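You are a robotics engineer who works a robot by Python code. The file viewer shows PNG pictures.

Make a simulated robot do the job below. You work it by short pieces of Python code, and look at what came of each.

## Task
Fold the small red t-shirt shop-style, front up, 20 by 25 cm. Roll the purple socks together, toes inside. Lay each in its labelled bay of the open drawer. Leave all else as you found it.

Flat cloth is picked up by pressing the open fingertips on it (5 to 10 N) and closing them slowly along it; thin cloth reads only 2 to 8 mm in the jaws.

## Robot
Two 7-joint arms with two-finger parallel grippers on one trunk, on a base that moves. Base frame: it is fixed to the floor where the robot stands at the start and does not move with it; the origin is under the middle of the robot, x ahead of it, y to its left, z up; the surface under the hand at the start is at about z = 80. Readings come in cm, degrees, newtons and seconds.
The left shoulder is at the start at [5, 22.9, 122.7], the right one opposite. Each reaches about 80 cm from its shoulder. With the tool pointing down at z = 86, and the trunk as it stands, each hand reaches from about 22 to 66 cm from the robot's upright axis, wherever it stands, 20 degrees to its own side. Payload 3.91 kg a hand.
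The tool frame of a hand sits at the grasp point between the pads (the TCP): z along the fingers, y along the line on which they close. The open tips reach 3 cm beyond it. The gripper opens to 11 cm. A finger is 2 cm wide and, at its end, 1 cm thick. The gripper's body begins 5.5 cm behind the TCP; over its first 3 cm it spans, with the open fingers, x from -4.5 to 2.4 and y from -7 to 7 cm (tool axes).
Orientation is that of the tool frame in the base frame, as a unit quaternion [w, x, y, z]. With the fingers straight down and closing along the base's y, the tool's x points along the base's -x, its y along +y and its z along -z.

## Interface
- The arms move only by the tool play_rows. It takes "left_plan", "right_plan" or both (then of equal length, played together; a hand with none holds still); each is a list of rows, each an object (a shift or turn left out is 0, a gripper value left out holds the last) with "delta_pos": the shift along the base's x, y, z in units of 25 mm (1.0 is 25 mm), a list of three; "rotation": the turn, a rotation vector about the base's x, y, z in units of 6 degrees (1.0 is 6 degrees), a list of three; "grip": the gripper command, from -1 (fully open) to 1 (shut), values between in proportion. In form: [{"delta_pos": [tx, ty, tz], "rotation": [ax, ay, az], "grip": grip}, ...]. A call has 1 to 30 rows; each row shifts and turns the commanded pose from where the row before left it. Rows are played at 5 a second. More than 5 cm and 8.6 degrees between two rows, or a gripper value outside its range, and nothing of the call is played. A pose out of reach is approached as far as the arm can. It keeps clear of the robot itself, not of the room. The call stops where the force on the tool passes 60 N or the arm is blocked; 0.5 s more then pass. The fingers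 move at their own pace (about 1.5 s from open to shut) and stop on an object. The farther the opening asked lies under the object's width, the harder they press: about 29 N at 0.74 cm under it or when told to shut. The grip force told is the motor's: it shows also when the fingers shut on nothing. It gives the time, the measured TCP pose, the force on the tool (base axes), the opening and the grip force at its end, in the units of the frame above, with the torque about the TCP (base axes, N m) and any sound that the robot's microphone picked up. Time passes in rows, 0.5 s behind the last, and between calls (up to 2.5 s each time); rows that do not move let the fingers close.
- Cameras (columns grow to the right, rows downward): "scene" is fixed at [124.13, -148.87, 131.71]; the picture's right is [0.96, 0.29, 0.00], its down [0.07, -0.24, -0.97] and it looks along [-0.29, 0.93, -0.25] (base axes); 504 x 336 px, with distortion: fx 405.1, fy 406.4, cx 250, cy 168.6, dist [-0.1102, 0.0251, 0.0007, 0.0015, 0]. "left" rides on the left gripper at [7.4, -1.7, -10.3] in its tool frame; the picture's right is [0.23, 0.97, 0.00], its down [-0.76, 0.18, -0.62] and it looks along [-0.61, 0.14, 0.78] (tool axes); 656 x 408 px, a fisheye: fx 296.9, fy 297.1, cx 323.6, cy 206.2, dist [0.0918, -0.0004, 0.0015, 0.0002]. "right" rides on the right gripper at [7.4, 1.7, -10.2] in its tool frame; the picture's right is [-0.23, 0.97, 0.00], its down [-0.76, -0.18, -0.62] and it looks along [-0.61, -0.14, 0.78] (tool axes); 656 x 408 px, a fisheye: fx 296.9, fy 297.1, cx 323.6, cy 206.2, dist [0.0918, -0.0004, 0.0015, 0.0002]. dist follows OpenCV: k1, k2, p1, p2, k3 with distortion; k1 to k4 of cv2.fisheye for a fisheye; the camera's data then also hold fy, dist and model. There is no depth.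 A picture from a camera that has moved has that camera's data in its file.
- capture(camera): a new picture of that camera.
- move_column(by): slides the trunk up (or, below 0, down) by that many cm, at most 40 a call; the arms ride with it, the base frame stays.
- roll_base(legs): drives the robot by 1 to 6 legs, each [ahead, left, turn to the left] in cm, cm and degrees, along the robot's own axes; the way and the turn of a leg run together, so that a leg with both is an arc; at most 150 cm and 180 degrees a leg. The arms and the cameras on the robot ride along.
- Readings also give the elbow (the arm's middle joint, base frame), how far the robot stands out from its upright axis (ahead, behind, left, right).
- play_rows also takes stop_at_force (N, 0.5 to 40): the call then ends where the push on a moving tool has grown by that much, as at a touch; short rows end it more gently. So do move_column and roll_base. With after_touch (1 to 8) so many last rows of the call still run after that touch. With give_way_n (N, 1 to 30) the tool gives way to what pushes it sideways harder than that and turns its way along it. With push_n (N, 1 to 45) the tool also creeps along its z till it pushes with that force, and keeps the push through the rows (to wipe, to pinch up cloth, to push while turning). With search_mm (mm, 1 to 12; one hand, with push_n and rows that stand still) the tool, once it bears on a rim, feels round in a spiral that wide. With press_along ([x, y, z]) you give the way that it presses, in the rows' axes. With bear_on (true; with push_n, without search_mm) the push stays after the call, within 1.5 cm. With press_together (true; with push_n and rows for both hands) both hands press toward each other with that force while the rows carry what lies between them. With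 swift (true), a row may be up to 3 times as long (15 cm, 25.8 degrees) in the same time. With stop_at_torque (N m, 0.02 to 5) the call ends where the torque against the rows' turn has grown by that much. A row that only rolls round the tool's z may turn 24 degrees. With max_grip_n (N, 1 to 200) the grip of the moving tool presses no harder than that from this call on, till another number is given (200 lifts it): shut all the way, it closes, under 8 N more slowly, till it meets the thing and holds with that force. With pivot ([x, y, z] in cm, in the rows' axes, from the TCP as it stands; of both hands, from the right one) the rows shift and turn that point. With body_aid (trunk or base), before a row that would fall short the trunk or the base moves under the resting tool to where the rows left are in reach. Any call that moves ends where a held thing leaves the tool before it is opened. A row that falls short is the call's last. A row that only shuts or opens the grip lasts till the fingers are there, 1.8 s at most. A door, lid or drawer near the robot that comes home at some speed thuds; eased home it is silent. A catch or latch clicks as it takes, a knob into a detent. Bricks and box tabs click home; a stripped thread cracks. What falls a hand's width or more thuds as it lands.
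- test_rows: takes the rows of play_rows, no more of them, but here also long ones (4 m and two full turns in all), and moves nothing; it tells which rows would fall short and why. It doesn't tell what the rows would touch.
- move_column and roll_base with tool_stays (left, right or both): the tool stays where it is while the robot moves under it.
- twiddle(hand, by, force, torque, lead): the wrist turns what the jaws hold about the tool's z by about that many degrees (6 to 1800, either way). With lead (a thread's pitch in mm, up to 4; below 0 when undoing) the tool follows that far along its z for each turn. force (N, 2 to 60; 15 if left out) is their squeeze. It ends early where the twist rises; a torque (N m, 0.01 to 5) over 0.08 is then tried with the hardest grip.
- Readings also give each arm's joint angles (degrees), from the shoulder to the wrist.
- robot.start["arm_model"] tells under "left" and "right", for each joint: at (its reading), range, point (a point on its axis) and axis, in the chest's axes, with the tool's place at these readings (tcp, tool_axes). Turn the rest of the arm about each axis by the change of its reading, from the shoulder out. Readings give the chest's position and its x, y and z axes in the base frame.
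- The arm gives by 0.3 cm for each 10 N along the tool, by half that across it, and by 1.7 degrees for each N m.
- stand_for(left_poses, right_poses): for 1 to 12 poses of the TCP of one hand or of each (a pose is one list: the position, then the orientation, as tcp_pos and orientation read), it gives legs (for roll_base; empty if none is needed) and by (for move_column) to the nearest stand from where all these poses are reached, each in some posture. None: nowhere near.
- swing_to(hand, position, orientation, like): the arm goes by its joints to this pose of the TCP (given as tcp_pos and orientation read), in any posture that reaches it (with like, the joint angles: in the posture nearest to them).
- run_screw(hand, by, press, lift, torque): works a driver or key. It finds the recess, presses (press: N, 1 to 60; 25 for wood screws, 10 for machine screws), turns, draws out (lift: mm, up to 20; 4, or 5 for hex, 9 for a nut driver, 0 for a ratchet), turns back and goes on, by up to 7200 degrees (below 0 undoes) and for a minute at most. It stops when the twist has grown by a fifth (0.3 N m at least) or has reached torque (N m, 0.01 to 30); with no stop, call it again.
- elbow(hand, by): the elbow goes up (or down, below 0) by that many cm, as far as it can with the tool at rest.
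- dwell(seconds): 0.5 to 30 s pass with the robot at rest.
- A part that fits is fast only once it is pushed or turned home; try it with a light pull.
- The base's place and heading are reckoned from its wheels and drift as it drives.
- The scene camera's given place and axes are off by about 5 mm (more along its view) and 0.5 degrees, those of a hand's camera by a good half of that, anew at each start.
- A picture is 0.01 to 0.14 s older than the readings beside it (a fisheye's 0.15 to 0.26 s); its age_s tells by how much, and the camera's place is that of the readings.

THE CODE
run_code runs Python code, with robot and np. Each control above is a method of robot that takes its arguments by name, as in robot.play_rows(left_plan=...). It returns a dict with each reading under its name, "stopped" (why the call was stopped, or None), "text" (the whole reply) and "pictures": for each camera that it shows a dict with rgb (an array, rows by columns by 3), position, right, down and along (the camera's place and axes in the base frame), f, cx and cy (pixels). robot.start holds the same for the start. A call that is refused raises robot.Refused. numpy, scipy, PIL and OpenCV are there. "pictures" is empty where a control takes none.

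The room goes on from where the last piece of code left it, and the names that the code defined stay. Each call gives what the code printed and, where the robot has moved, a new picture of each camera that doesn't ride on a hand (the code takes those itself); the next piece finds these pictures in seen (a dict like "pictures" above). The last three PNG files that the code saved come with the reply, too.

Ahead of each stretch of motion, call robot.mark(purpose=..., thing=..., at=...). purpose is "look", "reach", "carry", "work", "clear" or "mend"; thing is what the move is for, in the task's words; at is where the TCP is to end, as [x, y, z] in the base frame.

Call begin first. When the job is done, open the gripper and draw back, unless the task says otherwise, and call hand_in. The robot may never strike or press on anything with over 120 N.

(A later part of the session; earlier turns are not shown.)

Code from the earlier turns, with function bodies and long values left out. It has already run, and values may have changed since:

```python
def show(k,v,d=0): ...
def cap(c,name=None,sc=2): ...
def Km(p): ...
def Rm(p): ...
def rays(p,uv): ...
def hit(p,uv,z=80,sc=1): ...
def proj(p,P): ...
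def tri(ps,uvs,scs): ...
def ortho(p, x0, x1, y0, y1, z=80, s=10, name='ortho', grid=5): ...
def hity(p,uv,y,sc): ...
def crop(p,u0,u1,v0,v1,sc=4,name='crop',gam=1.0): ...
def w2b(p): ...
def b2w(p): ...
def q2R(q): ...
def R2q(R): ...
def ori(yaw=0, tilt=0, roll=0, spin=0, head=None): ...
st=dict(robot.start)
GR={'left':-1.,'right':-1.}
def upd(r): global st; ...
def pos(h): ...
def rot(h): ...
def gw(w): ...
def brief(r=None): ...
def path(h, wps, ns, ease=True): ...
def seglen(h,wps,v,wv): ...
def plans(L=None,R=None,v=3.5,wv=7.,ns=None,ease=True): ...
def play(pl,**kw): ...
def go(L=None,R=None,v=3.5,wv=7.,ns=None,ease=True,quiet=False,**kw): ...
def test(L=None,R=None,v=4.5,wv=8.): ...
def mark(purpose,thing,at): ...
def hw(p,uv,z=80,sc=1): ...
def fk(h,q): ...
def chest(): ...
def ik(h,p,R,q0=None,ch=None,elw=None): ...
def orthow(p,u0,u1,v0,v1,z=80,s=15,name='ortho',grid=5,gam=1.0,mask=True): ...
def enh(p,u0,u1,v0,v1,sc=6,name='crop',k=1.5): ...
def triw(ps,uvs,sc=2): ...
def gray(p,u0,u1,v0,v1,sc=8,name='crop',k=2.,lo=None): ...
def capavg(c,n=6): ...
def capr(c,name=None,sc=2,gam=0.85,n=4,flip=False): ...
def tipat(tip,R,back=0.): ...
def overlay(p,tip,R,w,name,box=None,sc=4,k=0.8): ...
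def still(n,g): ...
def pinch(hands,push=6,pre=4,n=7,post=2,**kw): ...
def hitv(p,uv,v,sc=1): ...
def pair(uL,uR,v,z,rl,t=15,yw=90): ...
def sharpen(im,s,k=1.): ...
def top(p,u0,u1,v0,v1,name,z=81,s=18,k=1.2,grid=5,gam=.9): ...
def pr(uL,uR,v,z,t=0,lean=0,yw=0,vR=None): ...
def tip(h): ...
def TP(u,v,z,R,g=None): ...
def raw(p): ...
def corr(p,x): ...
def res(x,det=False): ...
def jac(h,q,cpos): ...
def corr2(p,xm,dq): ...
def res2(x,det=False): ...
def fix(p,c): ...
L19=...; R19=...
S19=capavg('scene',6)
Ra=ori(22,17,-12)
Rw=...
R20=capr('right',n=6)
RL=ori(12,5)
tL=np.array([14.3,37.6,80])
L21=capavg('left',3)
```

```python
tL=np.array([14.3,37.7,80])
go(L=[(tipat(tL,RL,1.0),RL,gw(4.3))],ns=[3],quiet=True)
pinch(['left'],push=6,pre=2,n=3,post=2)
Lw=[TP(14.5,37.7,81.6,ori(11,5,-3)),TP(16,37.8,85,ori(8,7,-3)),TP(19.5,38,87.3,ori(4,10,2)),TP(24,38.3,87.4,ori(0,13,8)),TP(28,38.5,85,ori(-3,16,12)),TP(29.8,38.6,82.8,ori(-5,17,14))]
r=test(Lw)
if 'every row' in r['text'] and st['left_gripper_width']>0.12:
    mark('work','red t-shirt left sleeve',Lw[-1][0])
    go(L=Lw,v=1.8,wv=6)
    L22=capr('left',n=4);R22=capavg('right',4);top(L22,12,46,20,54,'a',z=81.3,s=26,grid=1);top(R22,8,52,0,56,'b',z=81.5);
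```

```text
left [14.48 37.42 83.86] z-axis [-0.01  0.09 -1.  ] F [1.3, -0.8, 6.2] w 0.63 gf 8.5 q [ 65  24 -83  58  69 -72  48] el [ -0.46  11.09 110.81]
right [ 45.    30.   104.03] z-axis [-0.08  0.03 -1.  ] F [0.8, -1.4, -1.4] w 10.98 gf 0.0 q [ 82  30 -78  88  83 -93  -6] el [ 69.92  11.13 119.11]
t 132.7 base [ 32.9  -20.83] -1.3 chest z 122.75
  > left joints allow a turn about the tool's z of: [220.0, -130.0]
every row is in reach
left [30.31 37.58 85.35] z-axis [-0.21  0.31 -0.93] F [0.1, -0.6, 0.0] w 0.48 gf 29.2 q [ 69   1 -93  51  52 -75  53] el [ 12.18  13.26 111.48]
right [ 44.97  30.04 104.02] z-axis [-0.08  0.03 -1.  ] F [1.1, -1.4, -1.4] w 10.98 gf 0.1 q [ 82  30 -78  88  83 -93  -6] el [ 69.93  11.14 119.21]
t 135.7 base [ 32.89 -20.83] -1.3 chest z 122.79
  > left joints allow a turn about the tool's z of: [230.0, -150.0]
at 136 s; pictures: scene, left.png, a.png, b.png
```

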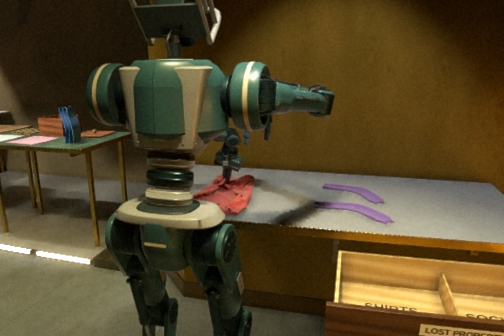

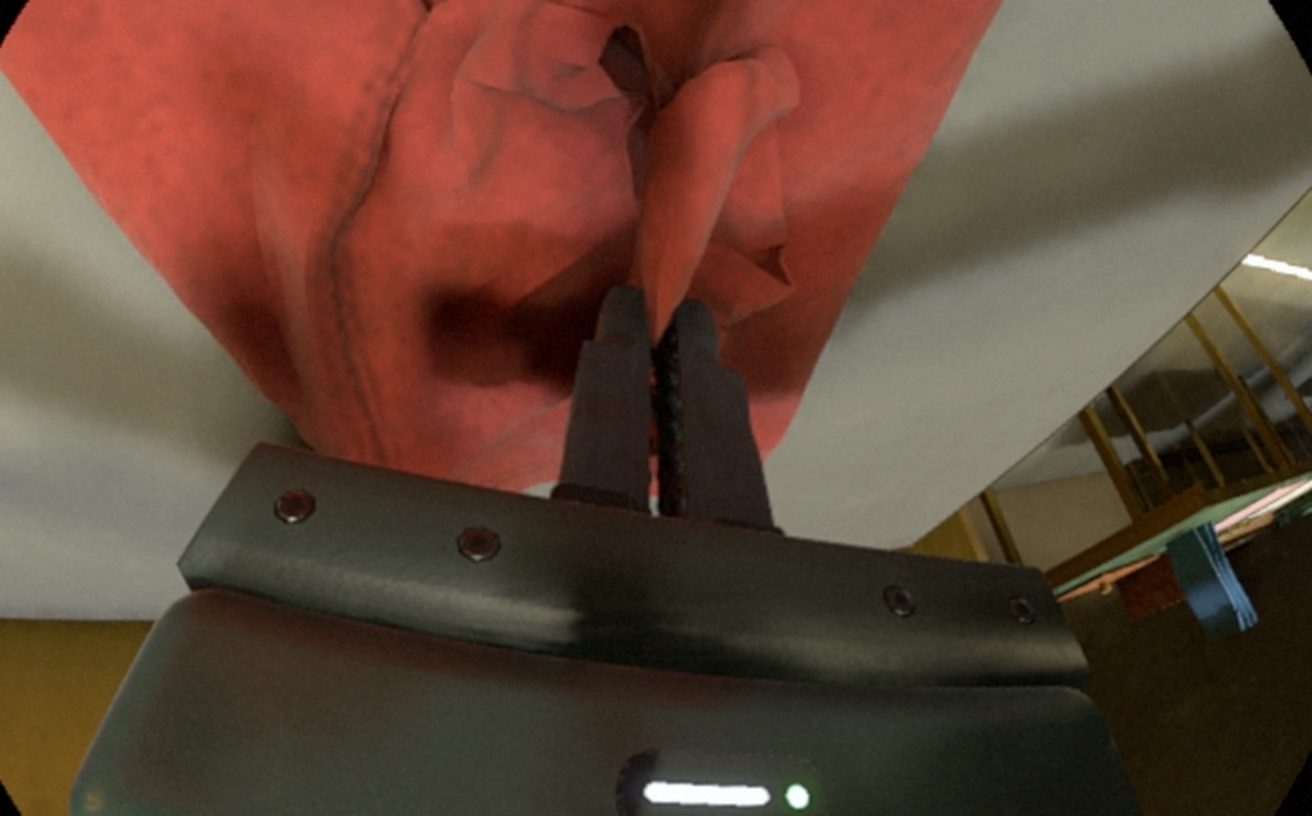

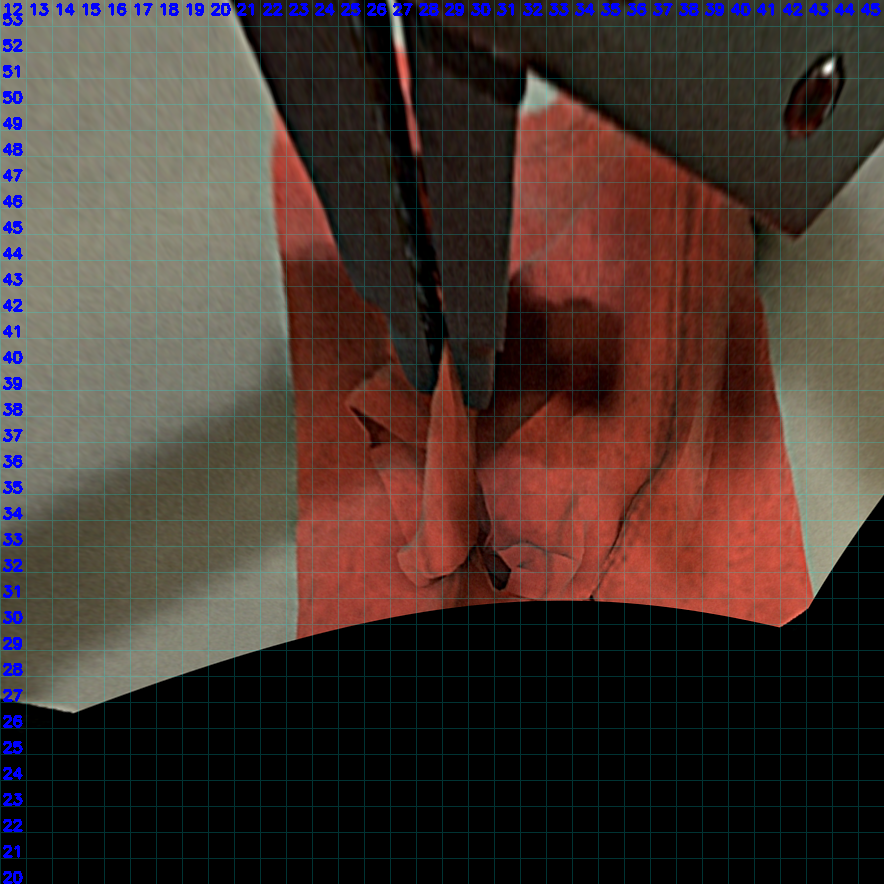

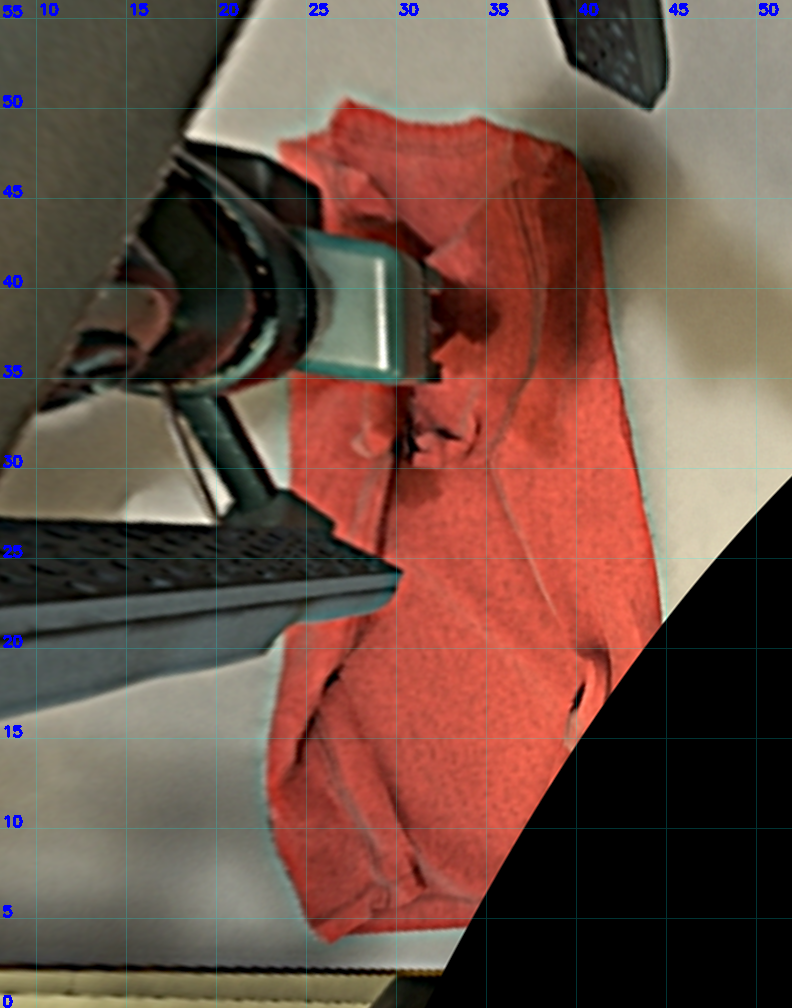

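```python
def rest(pl,n=2):
    return {k:v+[dict(grip=v[-1]['grip'])]*n for k,v in pl.items()}
def gor(L=None,R=None,v=3.5,wv=7.,ns=None,n=2,quiet=False,**kw):
    r=play(rest(plans(L,R,v,wv,ns),n),**kw)
    if not quiet: brief(r)
    return r
Ra=ori(-5,17,16)
mark('work','red t-shirt left sleeve',[29,37.6,85])
go(L=[TP(28.6,38.6,82.3,Ra)],ns=[3],quiet=True)
go(L=[TP(29.3,38.6,82.6,Ra,gw(2.6))],ns=[3],quiet=True)
mark('clear','red t-shirt left sleeve',[20,26,104])
gor(L=[TP(30.8,38.5,84,Ra,gw(2.8)),TP(30.5,38,88,Ra,gw(3)),TP(26,34,94,ori(-30,12,5),gw(6)),([21,27,104],ori(-70,0),-1)],ns=[2,2,3,6])
L23=capr('left',n=6);R23=capavg('right',6);top(L23,12,52,0,56,'a',z=81.3);top(R23,12,52,0,56,'b',z=81.3);
```

```text
Traceback (most recent call last):
  File "code46", line 13, in <module>
    gor(L=[TP(30.8,38.5,84,Ra,gw(2.8)),TP(30.5,38,88,Ra,gw(3)),TP(26,34,94,ori(-30,12,5),gw(6)),([21,27,104],ori(-70,0),-1)],ns=[2,2,3,6])
    ~~~^^^^^^^^^^^^^^^^^^^^^^^^^^^^^^^^^^^^^^^^^^^^^^^^^^^^^^^^^^^^^^^^^^^^^^^^^^^^^^^^^^^^^^^^^^^^^^^^^^^^^^^^^^^^^^^^^^^^^^^^^^^^^^^^^^^
  File "code46", line 5, in gor
    r=play(rest(plans(L,R,v,wv,ns),n),**kw)
  File "code4", line 66, in play
    r=upd(robot.play_rows(**{a:b[i:i+c] for a,b in pl.items()},**kw))
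          ~~~~~~~~~~~~~~~^^^^^^^^^^^^^^^^^^^^^^^^^^^^^^^^^^^^^^^^^^^
Refused: row 6 steps farther than a row can; nothing moved
at 138 s; pictures: scene
```

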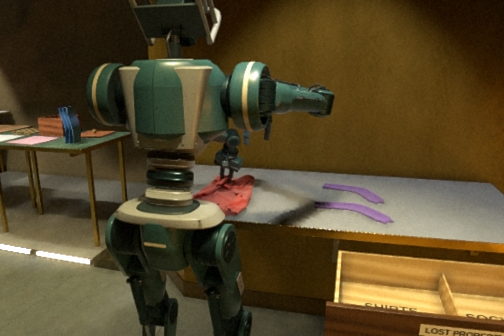

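```python
gor(L=[TP(30.8,38.5,84,Ra,gw(2.8)),TP(30.5,38,88,Ra,gw(3)),TP(26,34,94,ori(-30,12,5),gw(6)),([21,27,104],ori(-70,0),-1)],ns=[2,2,4,6.5])
L23=capr('left',n=6);R23=capavg('right',6);top(L23,12,52,0,56,'a',z=81.3);top(R23,12,52,0,56,'b',z=81.3);
```

```text
left [ 21.03  27.   104.01] z-axis [ 0.  0. -1.] F [1.2, 1.4, -1.0] w 10.95 gf 0.1 q [ 85  33 -82  96  86 -95  -7] el [ -4.74  11.62 120.5 ]
right [ 44.98  30.05 104.  ] z-axis [-0.08  0.03 -1.  ] F [0.9, -1.5, -1.6] w 10.98 gf 0.0 q [ 82  30 -78  88  83 -93  -6] el [ 69.94  11.13 119.09]
t 141.3 base [ 32.9  -20.82] -1.3 chest z 122.76
  > left joints allow a turn about the tool's z of: [160.0, -180.0]
at 141 s; pictures: scene, left.png, a.png, b.png
```

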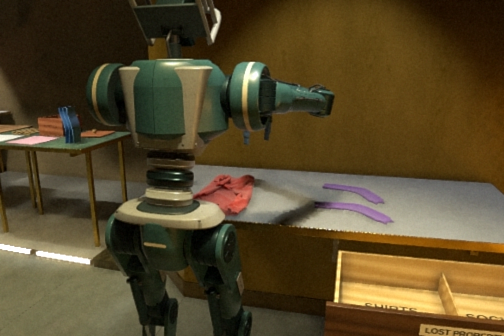

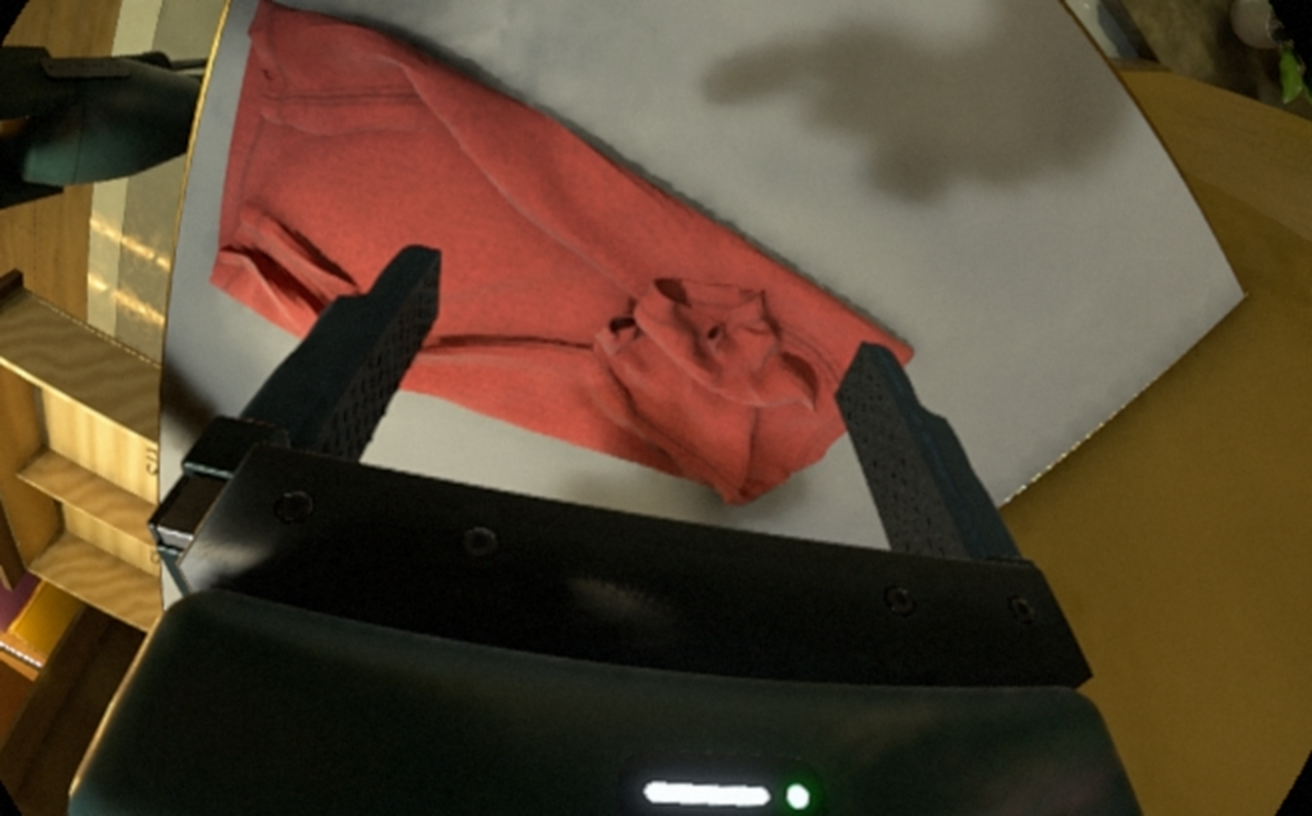

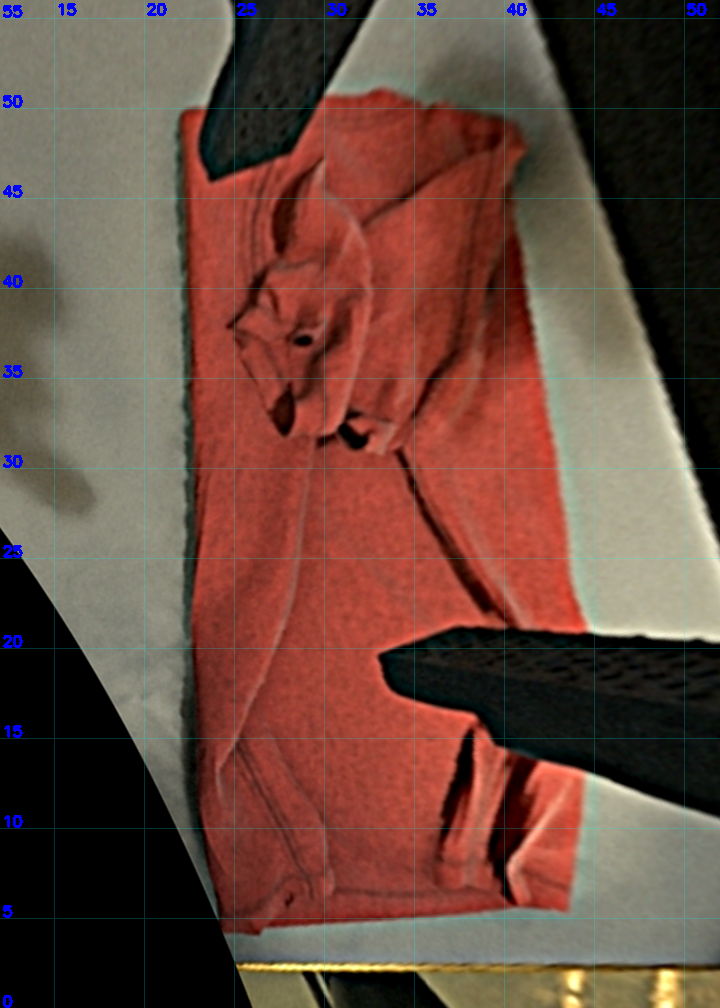

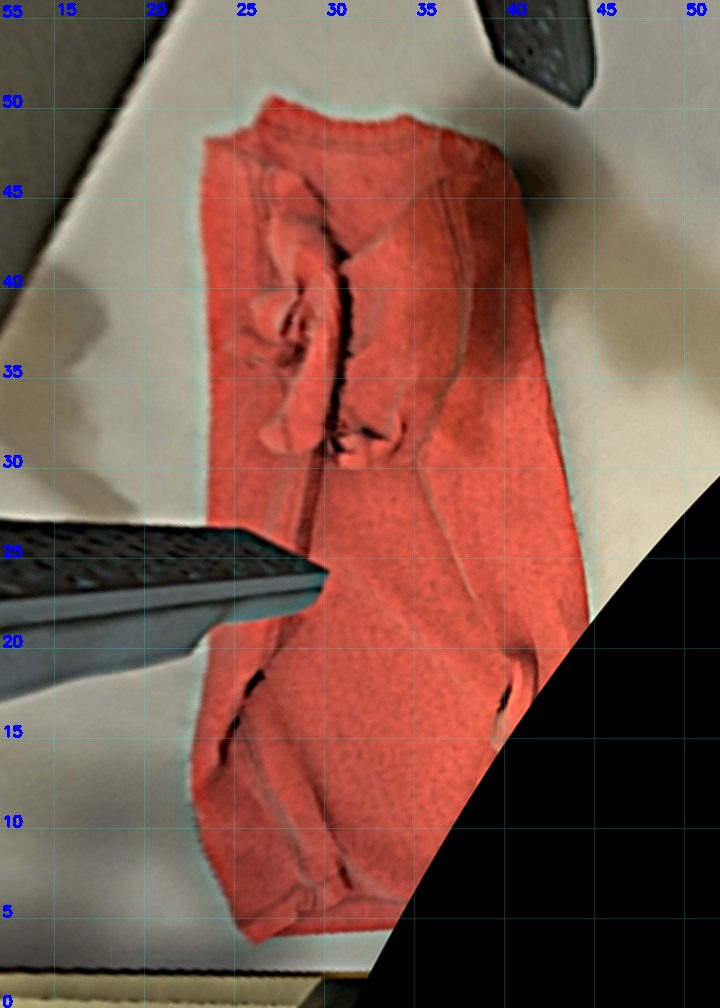

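```python
L23=capavg('left',16);R23=capavg('right',16)
top(L23,20,38,28,50,'a',z=82.5,s=42,grid=1,k=2,gam=.8);top(R23,20,38,28,50,'b',z=82.5,s=42,grid=1,k=2,gam=.9);
```

```text
at 141 s; pictures: a.png, b.png
```

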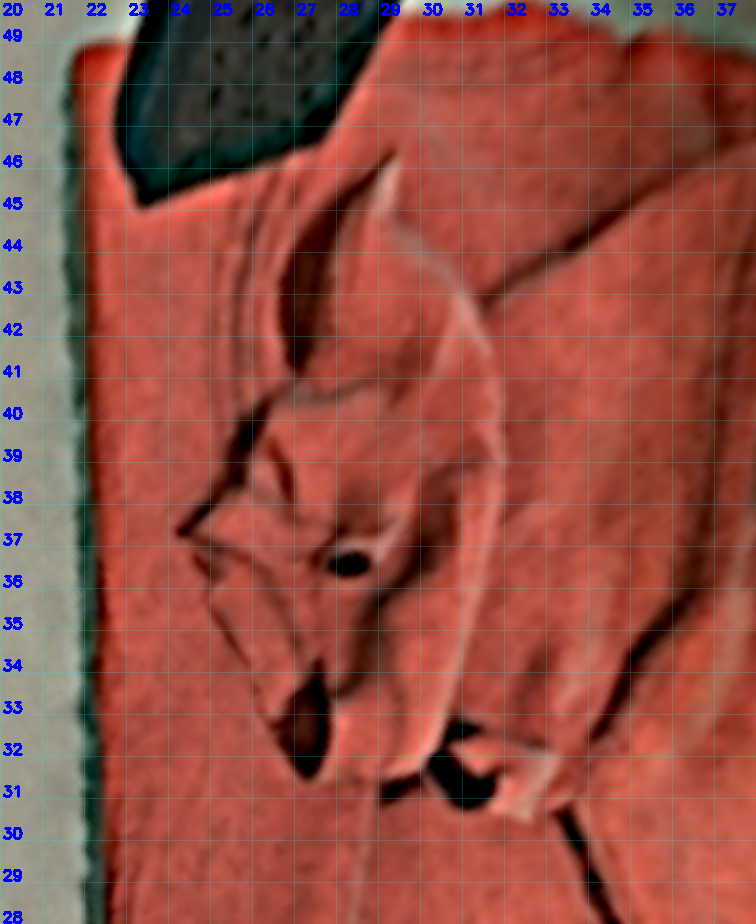

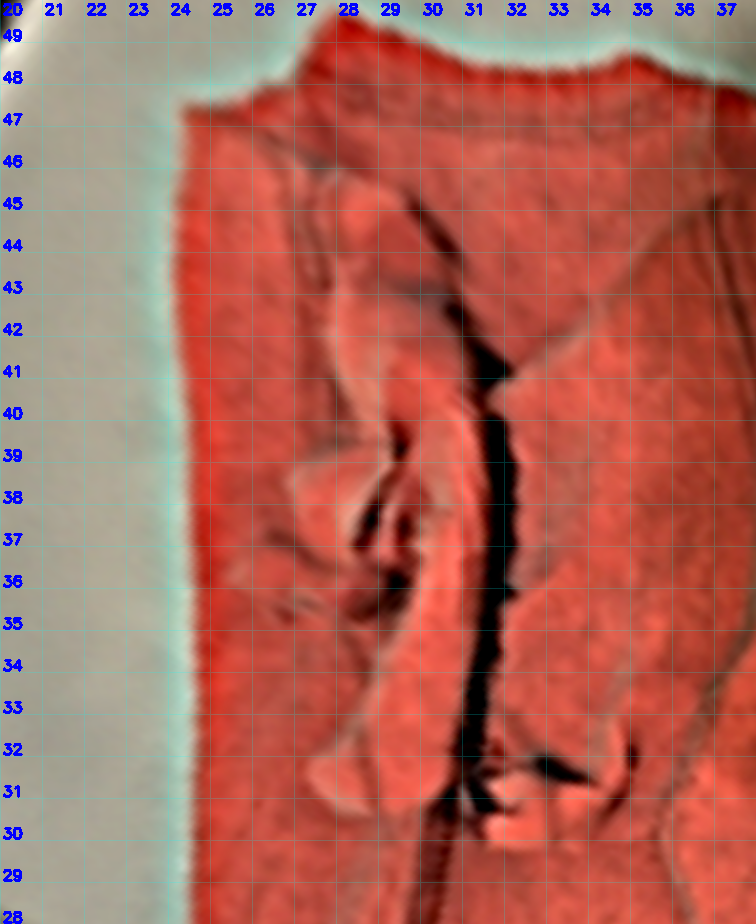

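```python
RL=ori(-85,8);tL=np.array([26.5,37.5,81.3])
mark('mend','red t-shirt left sleeve',tipat(tL,RL))
gor(L=[(tipat(tL,RL,6),RL,gw(3.6))],v=3,quiet=True)
L24=capavg('left',6);overlay(L24,tL,RL,3.6,'a',k=1.5);top(L24,18,38,28,50,'b',z=82,s=42,grid=1,k=1.5,gam=.8);brief()
```

```text
left [25.26 37.41 90.21] z-axis [ 0.13  0.   -0.99] F [1.0, 1.3, -1.2] w 3.57 gf 0.1 q [ 73  14 -85  54  82 -76 -45] el [  4.78  13.75 114.  ]
right [ 44.97  30.04 104.02] z-axis [-0.08  0.03 -1.  ] F [0.8, -1.3, -1.4] w 10.98 gf 0.1 q [ 82  30 -78  88  83 -93  -6] el [ 69.94  11.13 119.09]
t 143.2 base [ 32.9  -20.83] -1.3 chest z 122.74
at 143 s; pictures: scene, a.png, b.png
```

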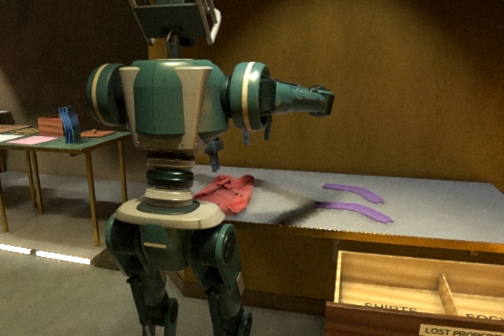

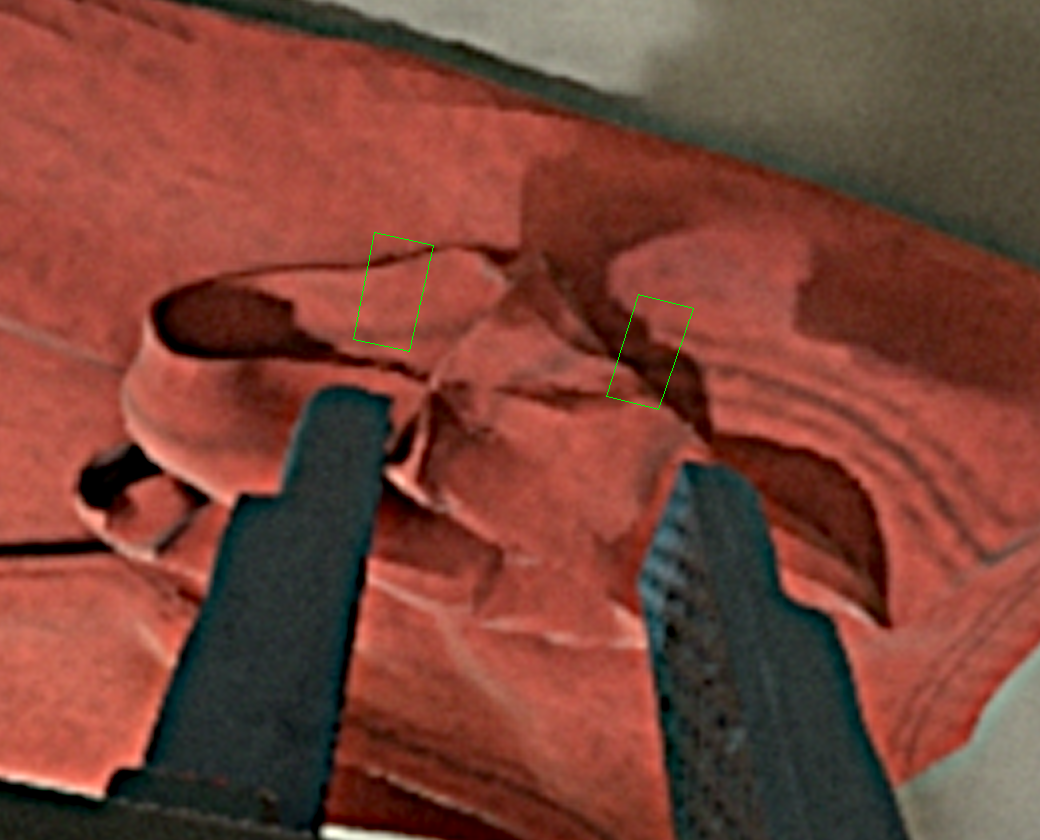

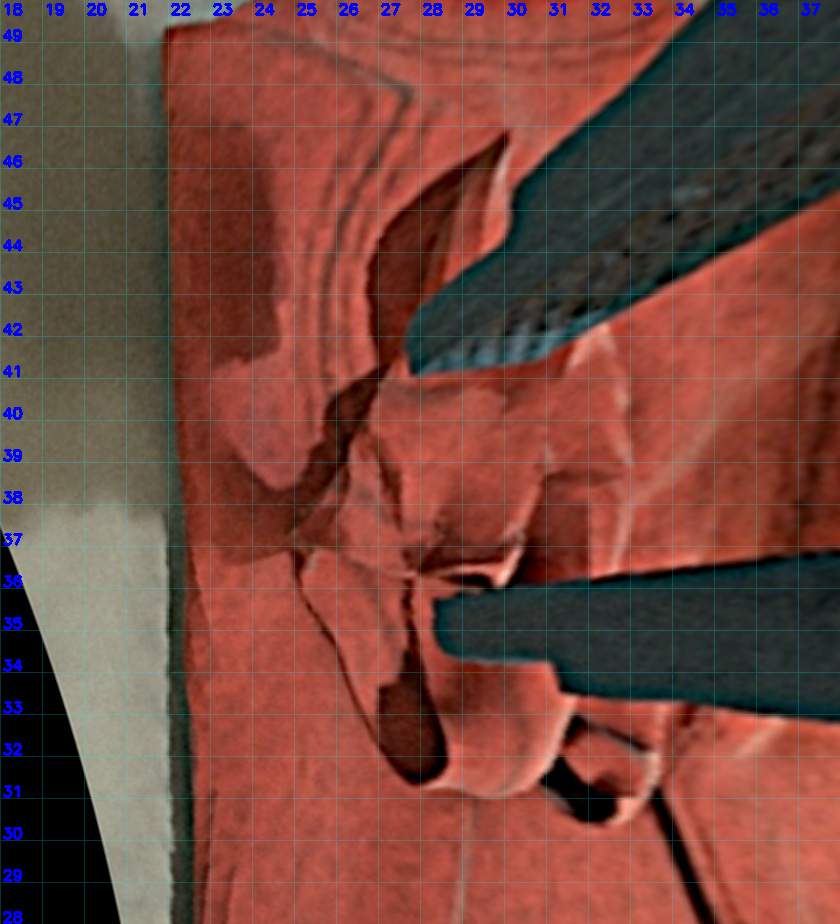

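```python
tL=np.array([26.6,37.4,81.0])
go(L=[(tipat(tL,RL,0),RL)],v=1.8,quiet=True)
def shut(hands,n=2,post=1):
    pl={h+'_plan':[dict(grip=float(g)) for g in np.linspace(GR[h],1,n+1)[1:]]+still(post,1) for h in hands}
    r=play(pl);brief(r);return r
shut(['left'])
gor(L=[TP(27.3,37.4,84,RL),TP(29.5,37.6,86,ori(-85,5))],ns=[2,2],n=1)
L25=capr('left',n=3);R25=capavg('right',4);enh(R25,250,460,90,240,5,'b',1)
```

```text
left [26.22 37.36 84.14] z-axis [ 0.15  0.02 -0.99] F [0.5, 2.2, 1.5] w 0.36 gf 24.6 q [ 67  10 -85  45  79 -70 -49] el [  7.26  12.99 111.02]
right [ 44.98  30.03 104.02] z-axis [-0.08  0.03 -1.  ] F [0.8, -1.6, -1.2] w 10.98 gf 0.0 q [ 82  30 -78  88  83 -93  -6] el [ 69.94  11.13 119.09]
t 146.5 base [ 32.9  -20.82] -1.3 chest z 122.74
  > left joints allow a turn about the tool's z of: [120.0, -220.0]
left [29.17 37.62 88.87] z-axis [ 0.08 -0.   -1.  ] F [1.0, 1.4, -1.5] w 0.36 gf 23.9 q [ 73   5 -87  45  81 -76 -45] el [  9.71  14.17 113.81]
right [ 44.97  30.05 104.02] z-axis [-0.08  0.03 -1.  ] F [0.5, -1.7, -1.2] w 10.98 gf 0.0 q [ 82  30 -78  88  83 -93  -6] el [ 69.94  11.13 119.09]
t 147.7 base [ 32.9  -20.83] -1.3 chest z 122.66
  > left joints allow a turn about the tool's z of: [120.0, -220.0]
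at 148 s; pictures: scene, left.png, b.png
```

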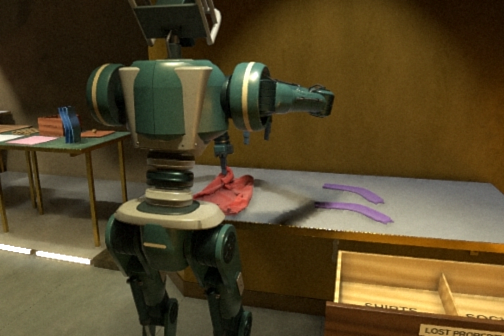

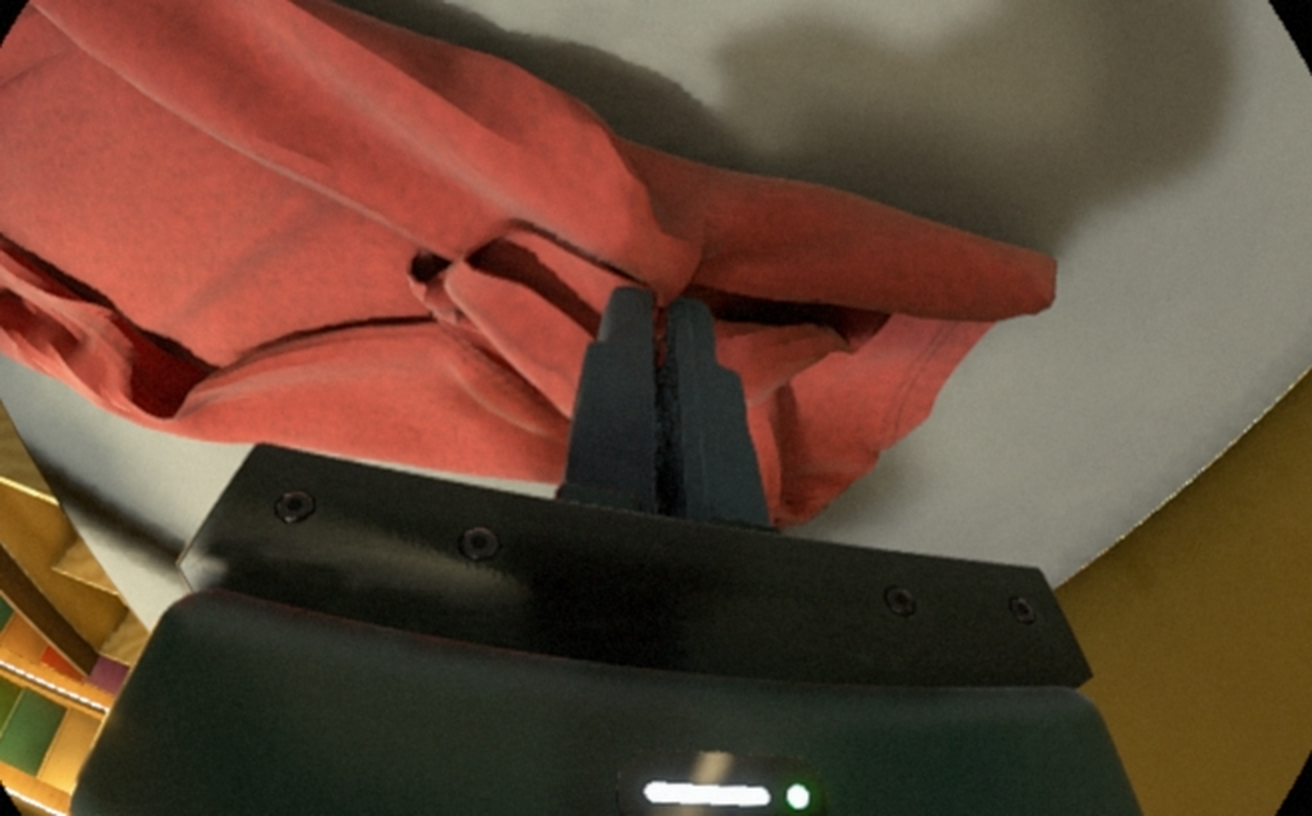

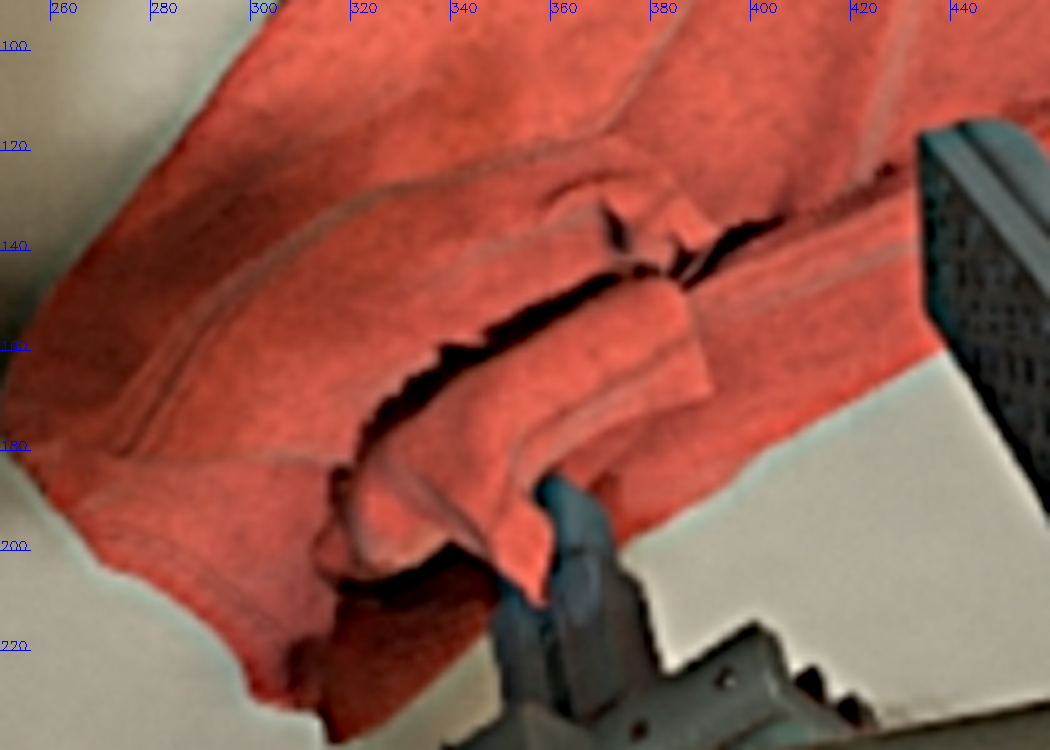

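```python
mark('mend','red t-shirt left sleeve',tipat([26,37.4,82.5],RL))
go(L=[TP(27.0,37.4,84,RL),TP(25.9,37.4,81.3,RL)],ns=[2,3],quiet=True)
go(L=[TP(25.9,37.4,81.2,RL,gw(3.6))],ns=[3],quiet=True)
gor(L=[TP(25.8,37.4,83.5,RL)],ns=[2],n=1)
L26=capr('left',n=4);R26=capavg('right',4);enh(R26,250,460,90,240,5,'b',1)
```

```text
left [25.39 37.33 86.45] z-axis [ 0.14  0.01 -0.99] F [1.0, 1.9, -1.2] w 3.57 gf 0.1 q [ 70  13 -85  50  80 -72 -47] el [  5.76  13.3  112.08]
right [ 44.98  30.05 104.01] z-axis [-0.08  0.03 -1.  ] F [0.8, -1.4, -1.3] w 10.98 gf 0.0 q [ 82  30 -78  88  83 -93  -6] el [ 69.94  11.13 119.09]
t 151.1 base [ 32.9  -20.83] -1.3 chest z 122.66
  > left joints allow a turn about the tool's z of: [120.0, -220.0]
at 151 s; pictures: scene, left.png, b.png
```

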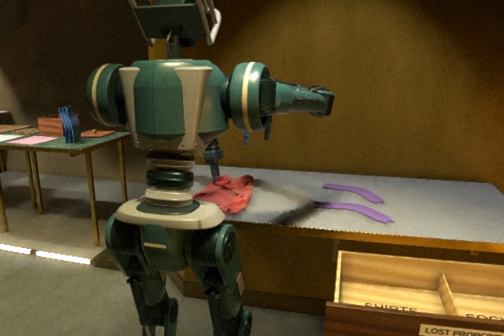

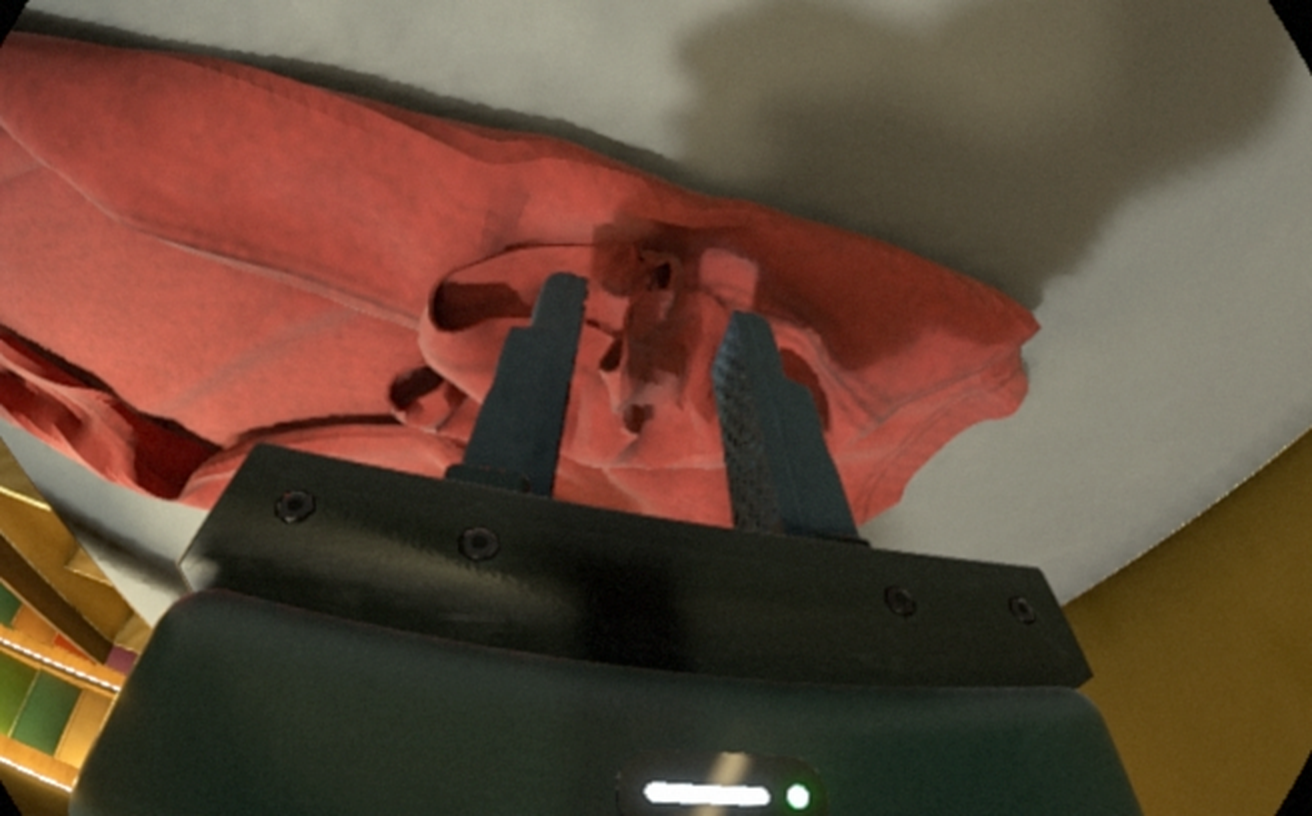

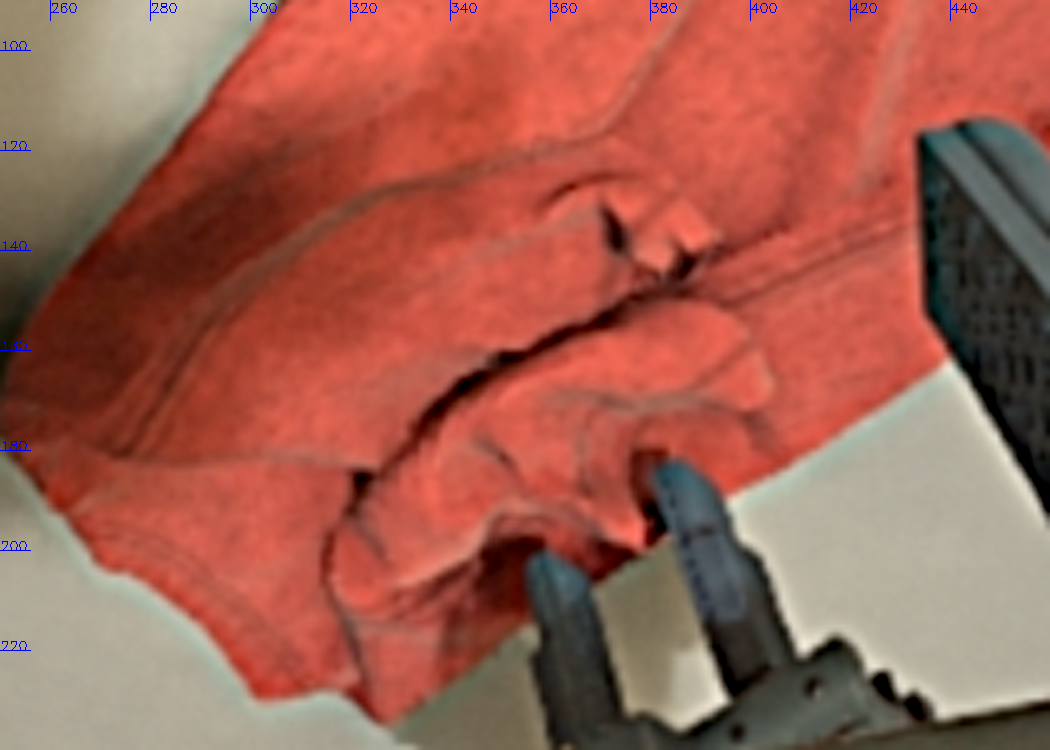

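```python
enh(L26,270,390,100,240,8,'a',1.5)
print(triw([L26,R26],[(668,255),(378*2,199*2)]),triw([L26,R26],[(632,398),(361*2,169*2)]))
print(tip('left'),hw(L26,[(668,255),(660,290),(640,395)],83,2))
```

```text
(array([24.43, 37.06, 82.08]), [array([-7., -4.]), array([-3.,  1.])]) (array([29.91, 36.88, 81.68]), [array([-31., -17.]), array([-13.,  11.])])
[25.81 37.36 83.48] [[23.96 37.07 83.  ]
 [25.02 37.23 83.  ]
 [28.82 37.92 83.  ]]
at 151 s; pictures: a.png
```

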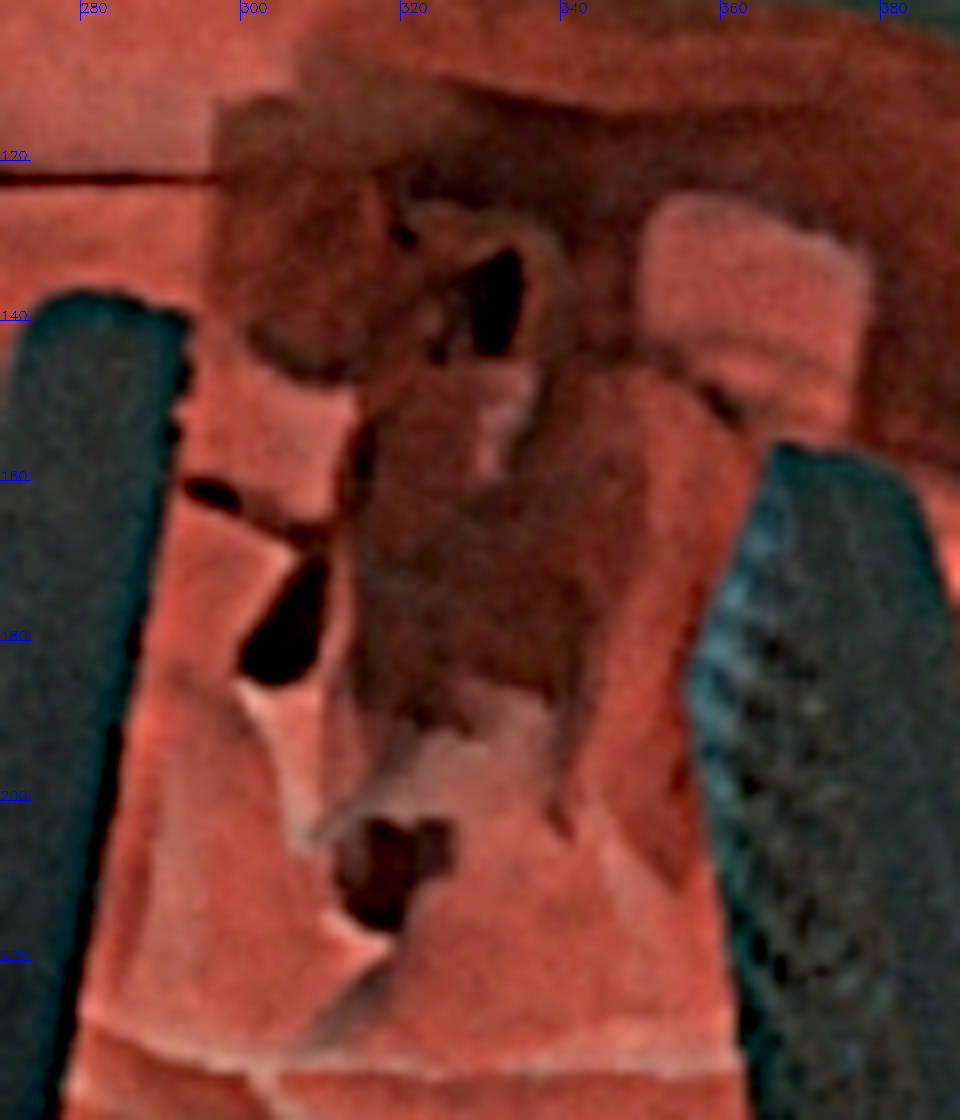

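```python
go(L=[TP(26.7,37.4,82.1,RL)],ns=[2],quiet=True)
shut(['left'])
gor(L=[TP(27.6,37.4,84.6,RL)],ns=[3],n=1)
L27=capr('left',n=3);R27=capavg('right',4);enh(R27,250,460,90,240,5,'b',1)
```

```text
left [26.31 37.45 85.08] z-axis [ 0.14  0.01 -0.99] F [1.3, 1.7, -1.3] w 0.36 gf 29.5 q [ 68  10 -85  46  80 -71 -49] el [  7.16  13.21 111.49]
right [ 44.98  30.04 104.01] z-axis [-0.08  0.03 -1.  ] F [0.8, -1.3, -1.3] w 10.98 gf 0.1 q [ 82  30 -78  88  83 -93  -6] el [ 69.94  11.13 119.09]
t 154.1 base [ 32.9  -20.83] -1.3 chest z 122.66
  > left joints allow a turn about the tool's z of: [120.0, -220.0]
left [27.17 37.32 87.57] z-axis [ 0.14  0.01 -0.99] F [1.3, 1.7, -1.6] w 0.36 gf 28.8 q [ 71  11 -86  50  81 -73 -45] el [  6.77  13.71 112.89]
right [ 44.98  30.04 104.  ] z-axis [-0.08  0.03 -1.  ] F [0.6, -1.4, -1.2] w 10.98 gf 0.0 q [ 82  30 -78  88  83 -93  -6] el [ 69.94  11.13 119.09]
t 155.1 base [ 32.9  -20.83] -1.3 chest z 122.69
  > left joints allow a turn about the tool's z of: [120.0, -220.0]
at 155 s; pictures: scene, left.png, b.png
```

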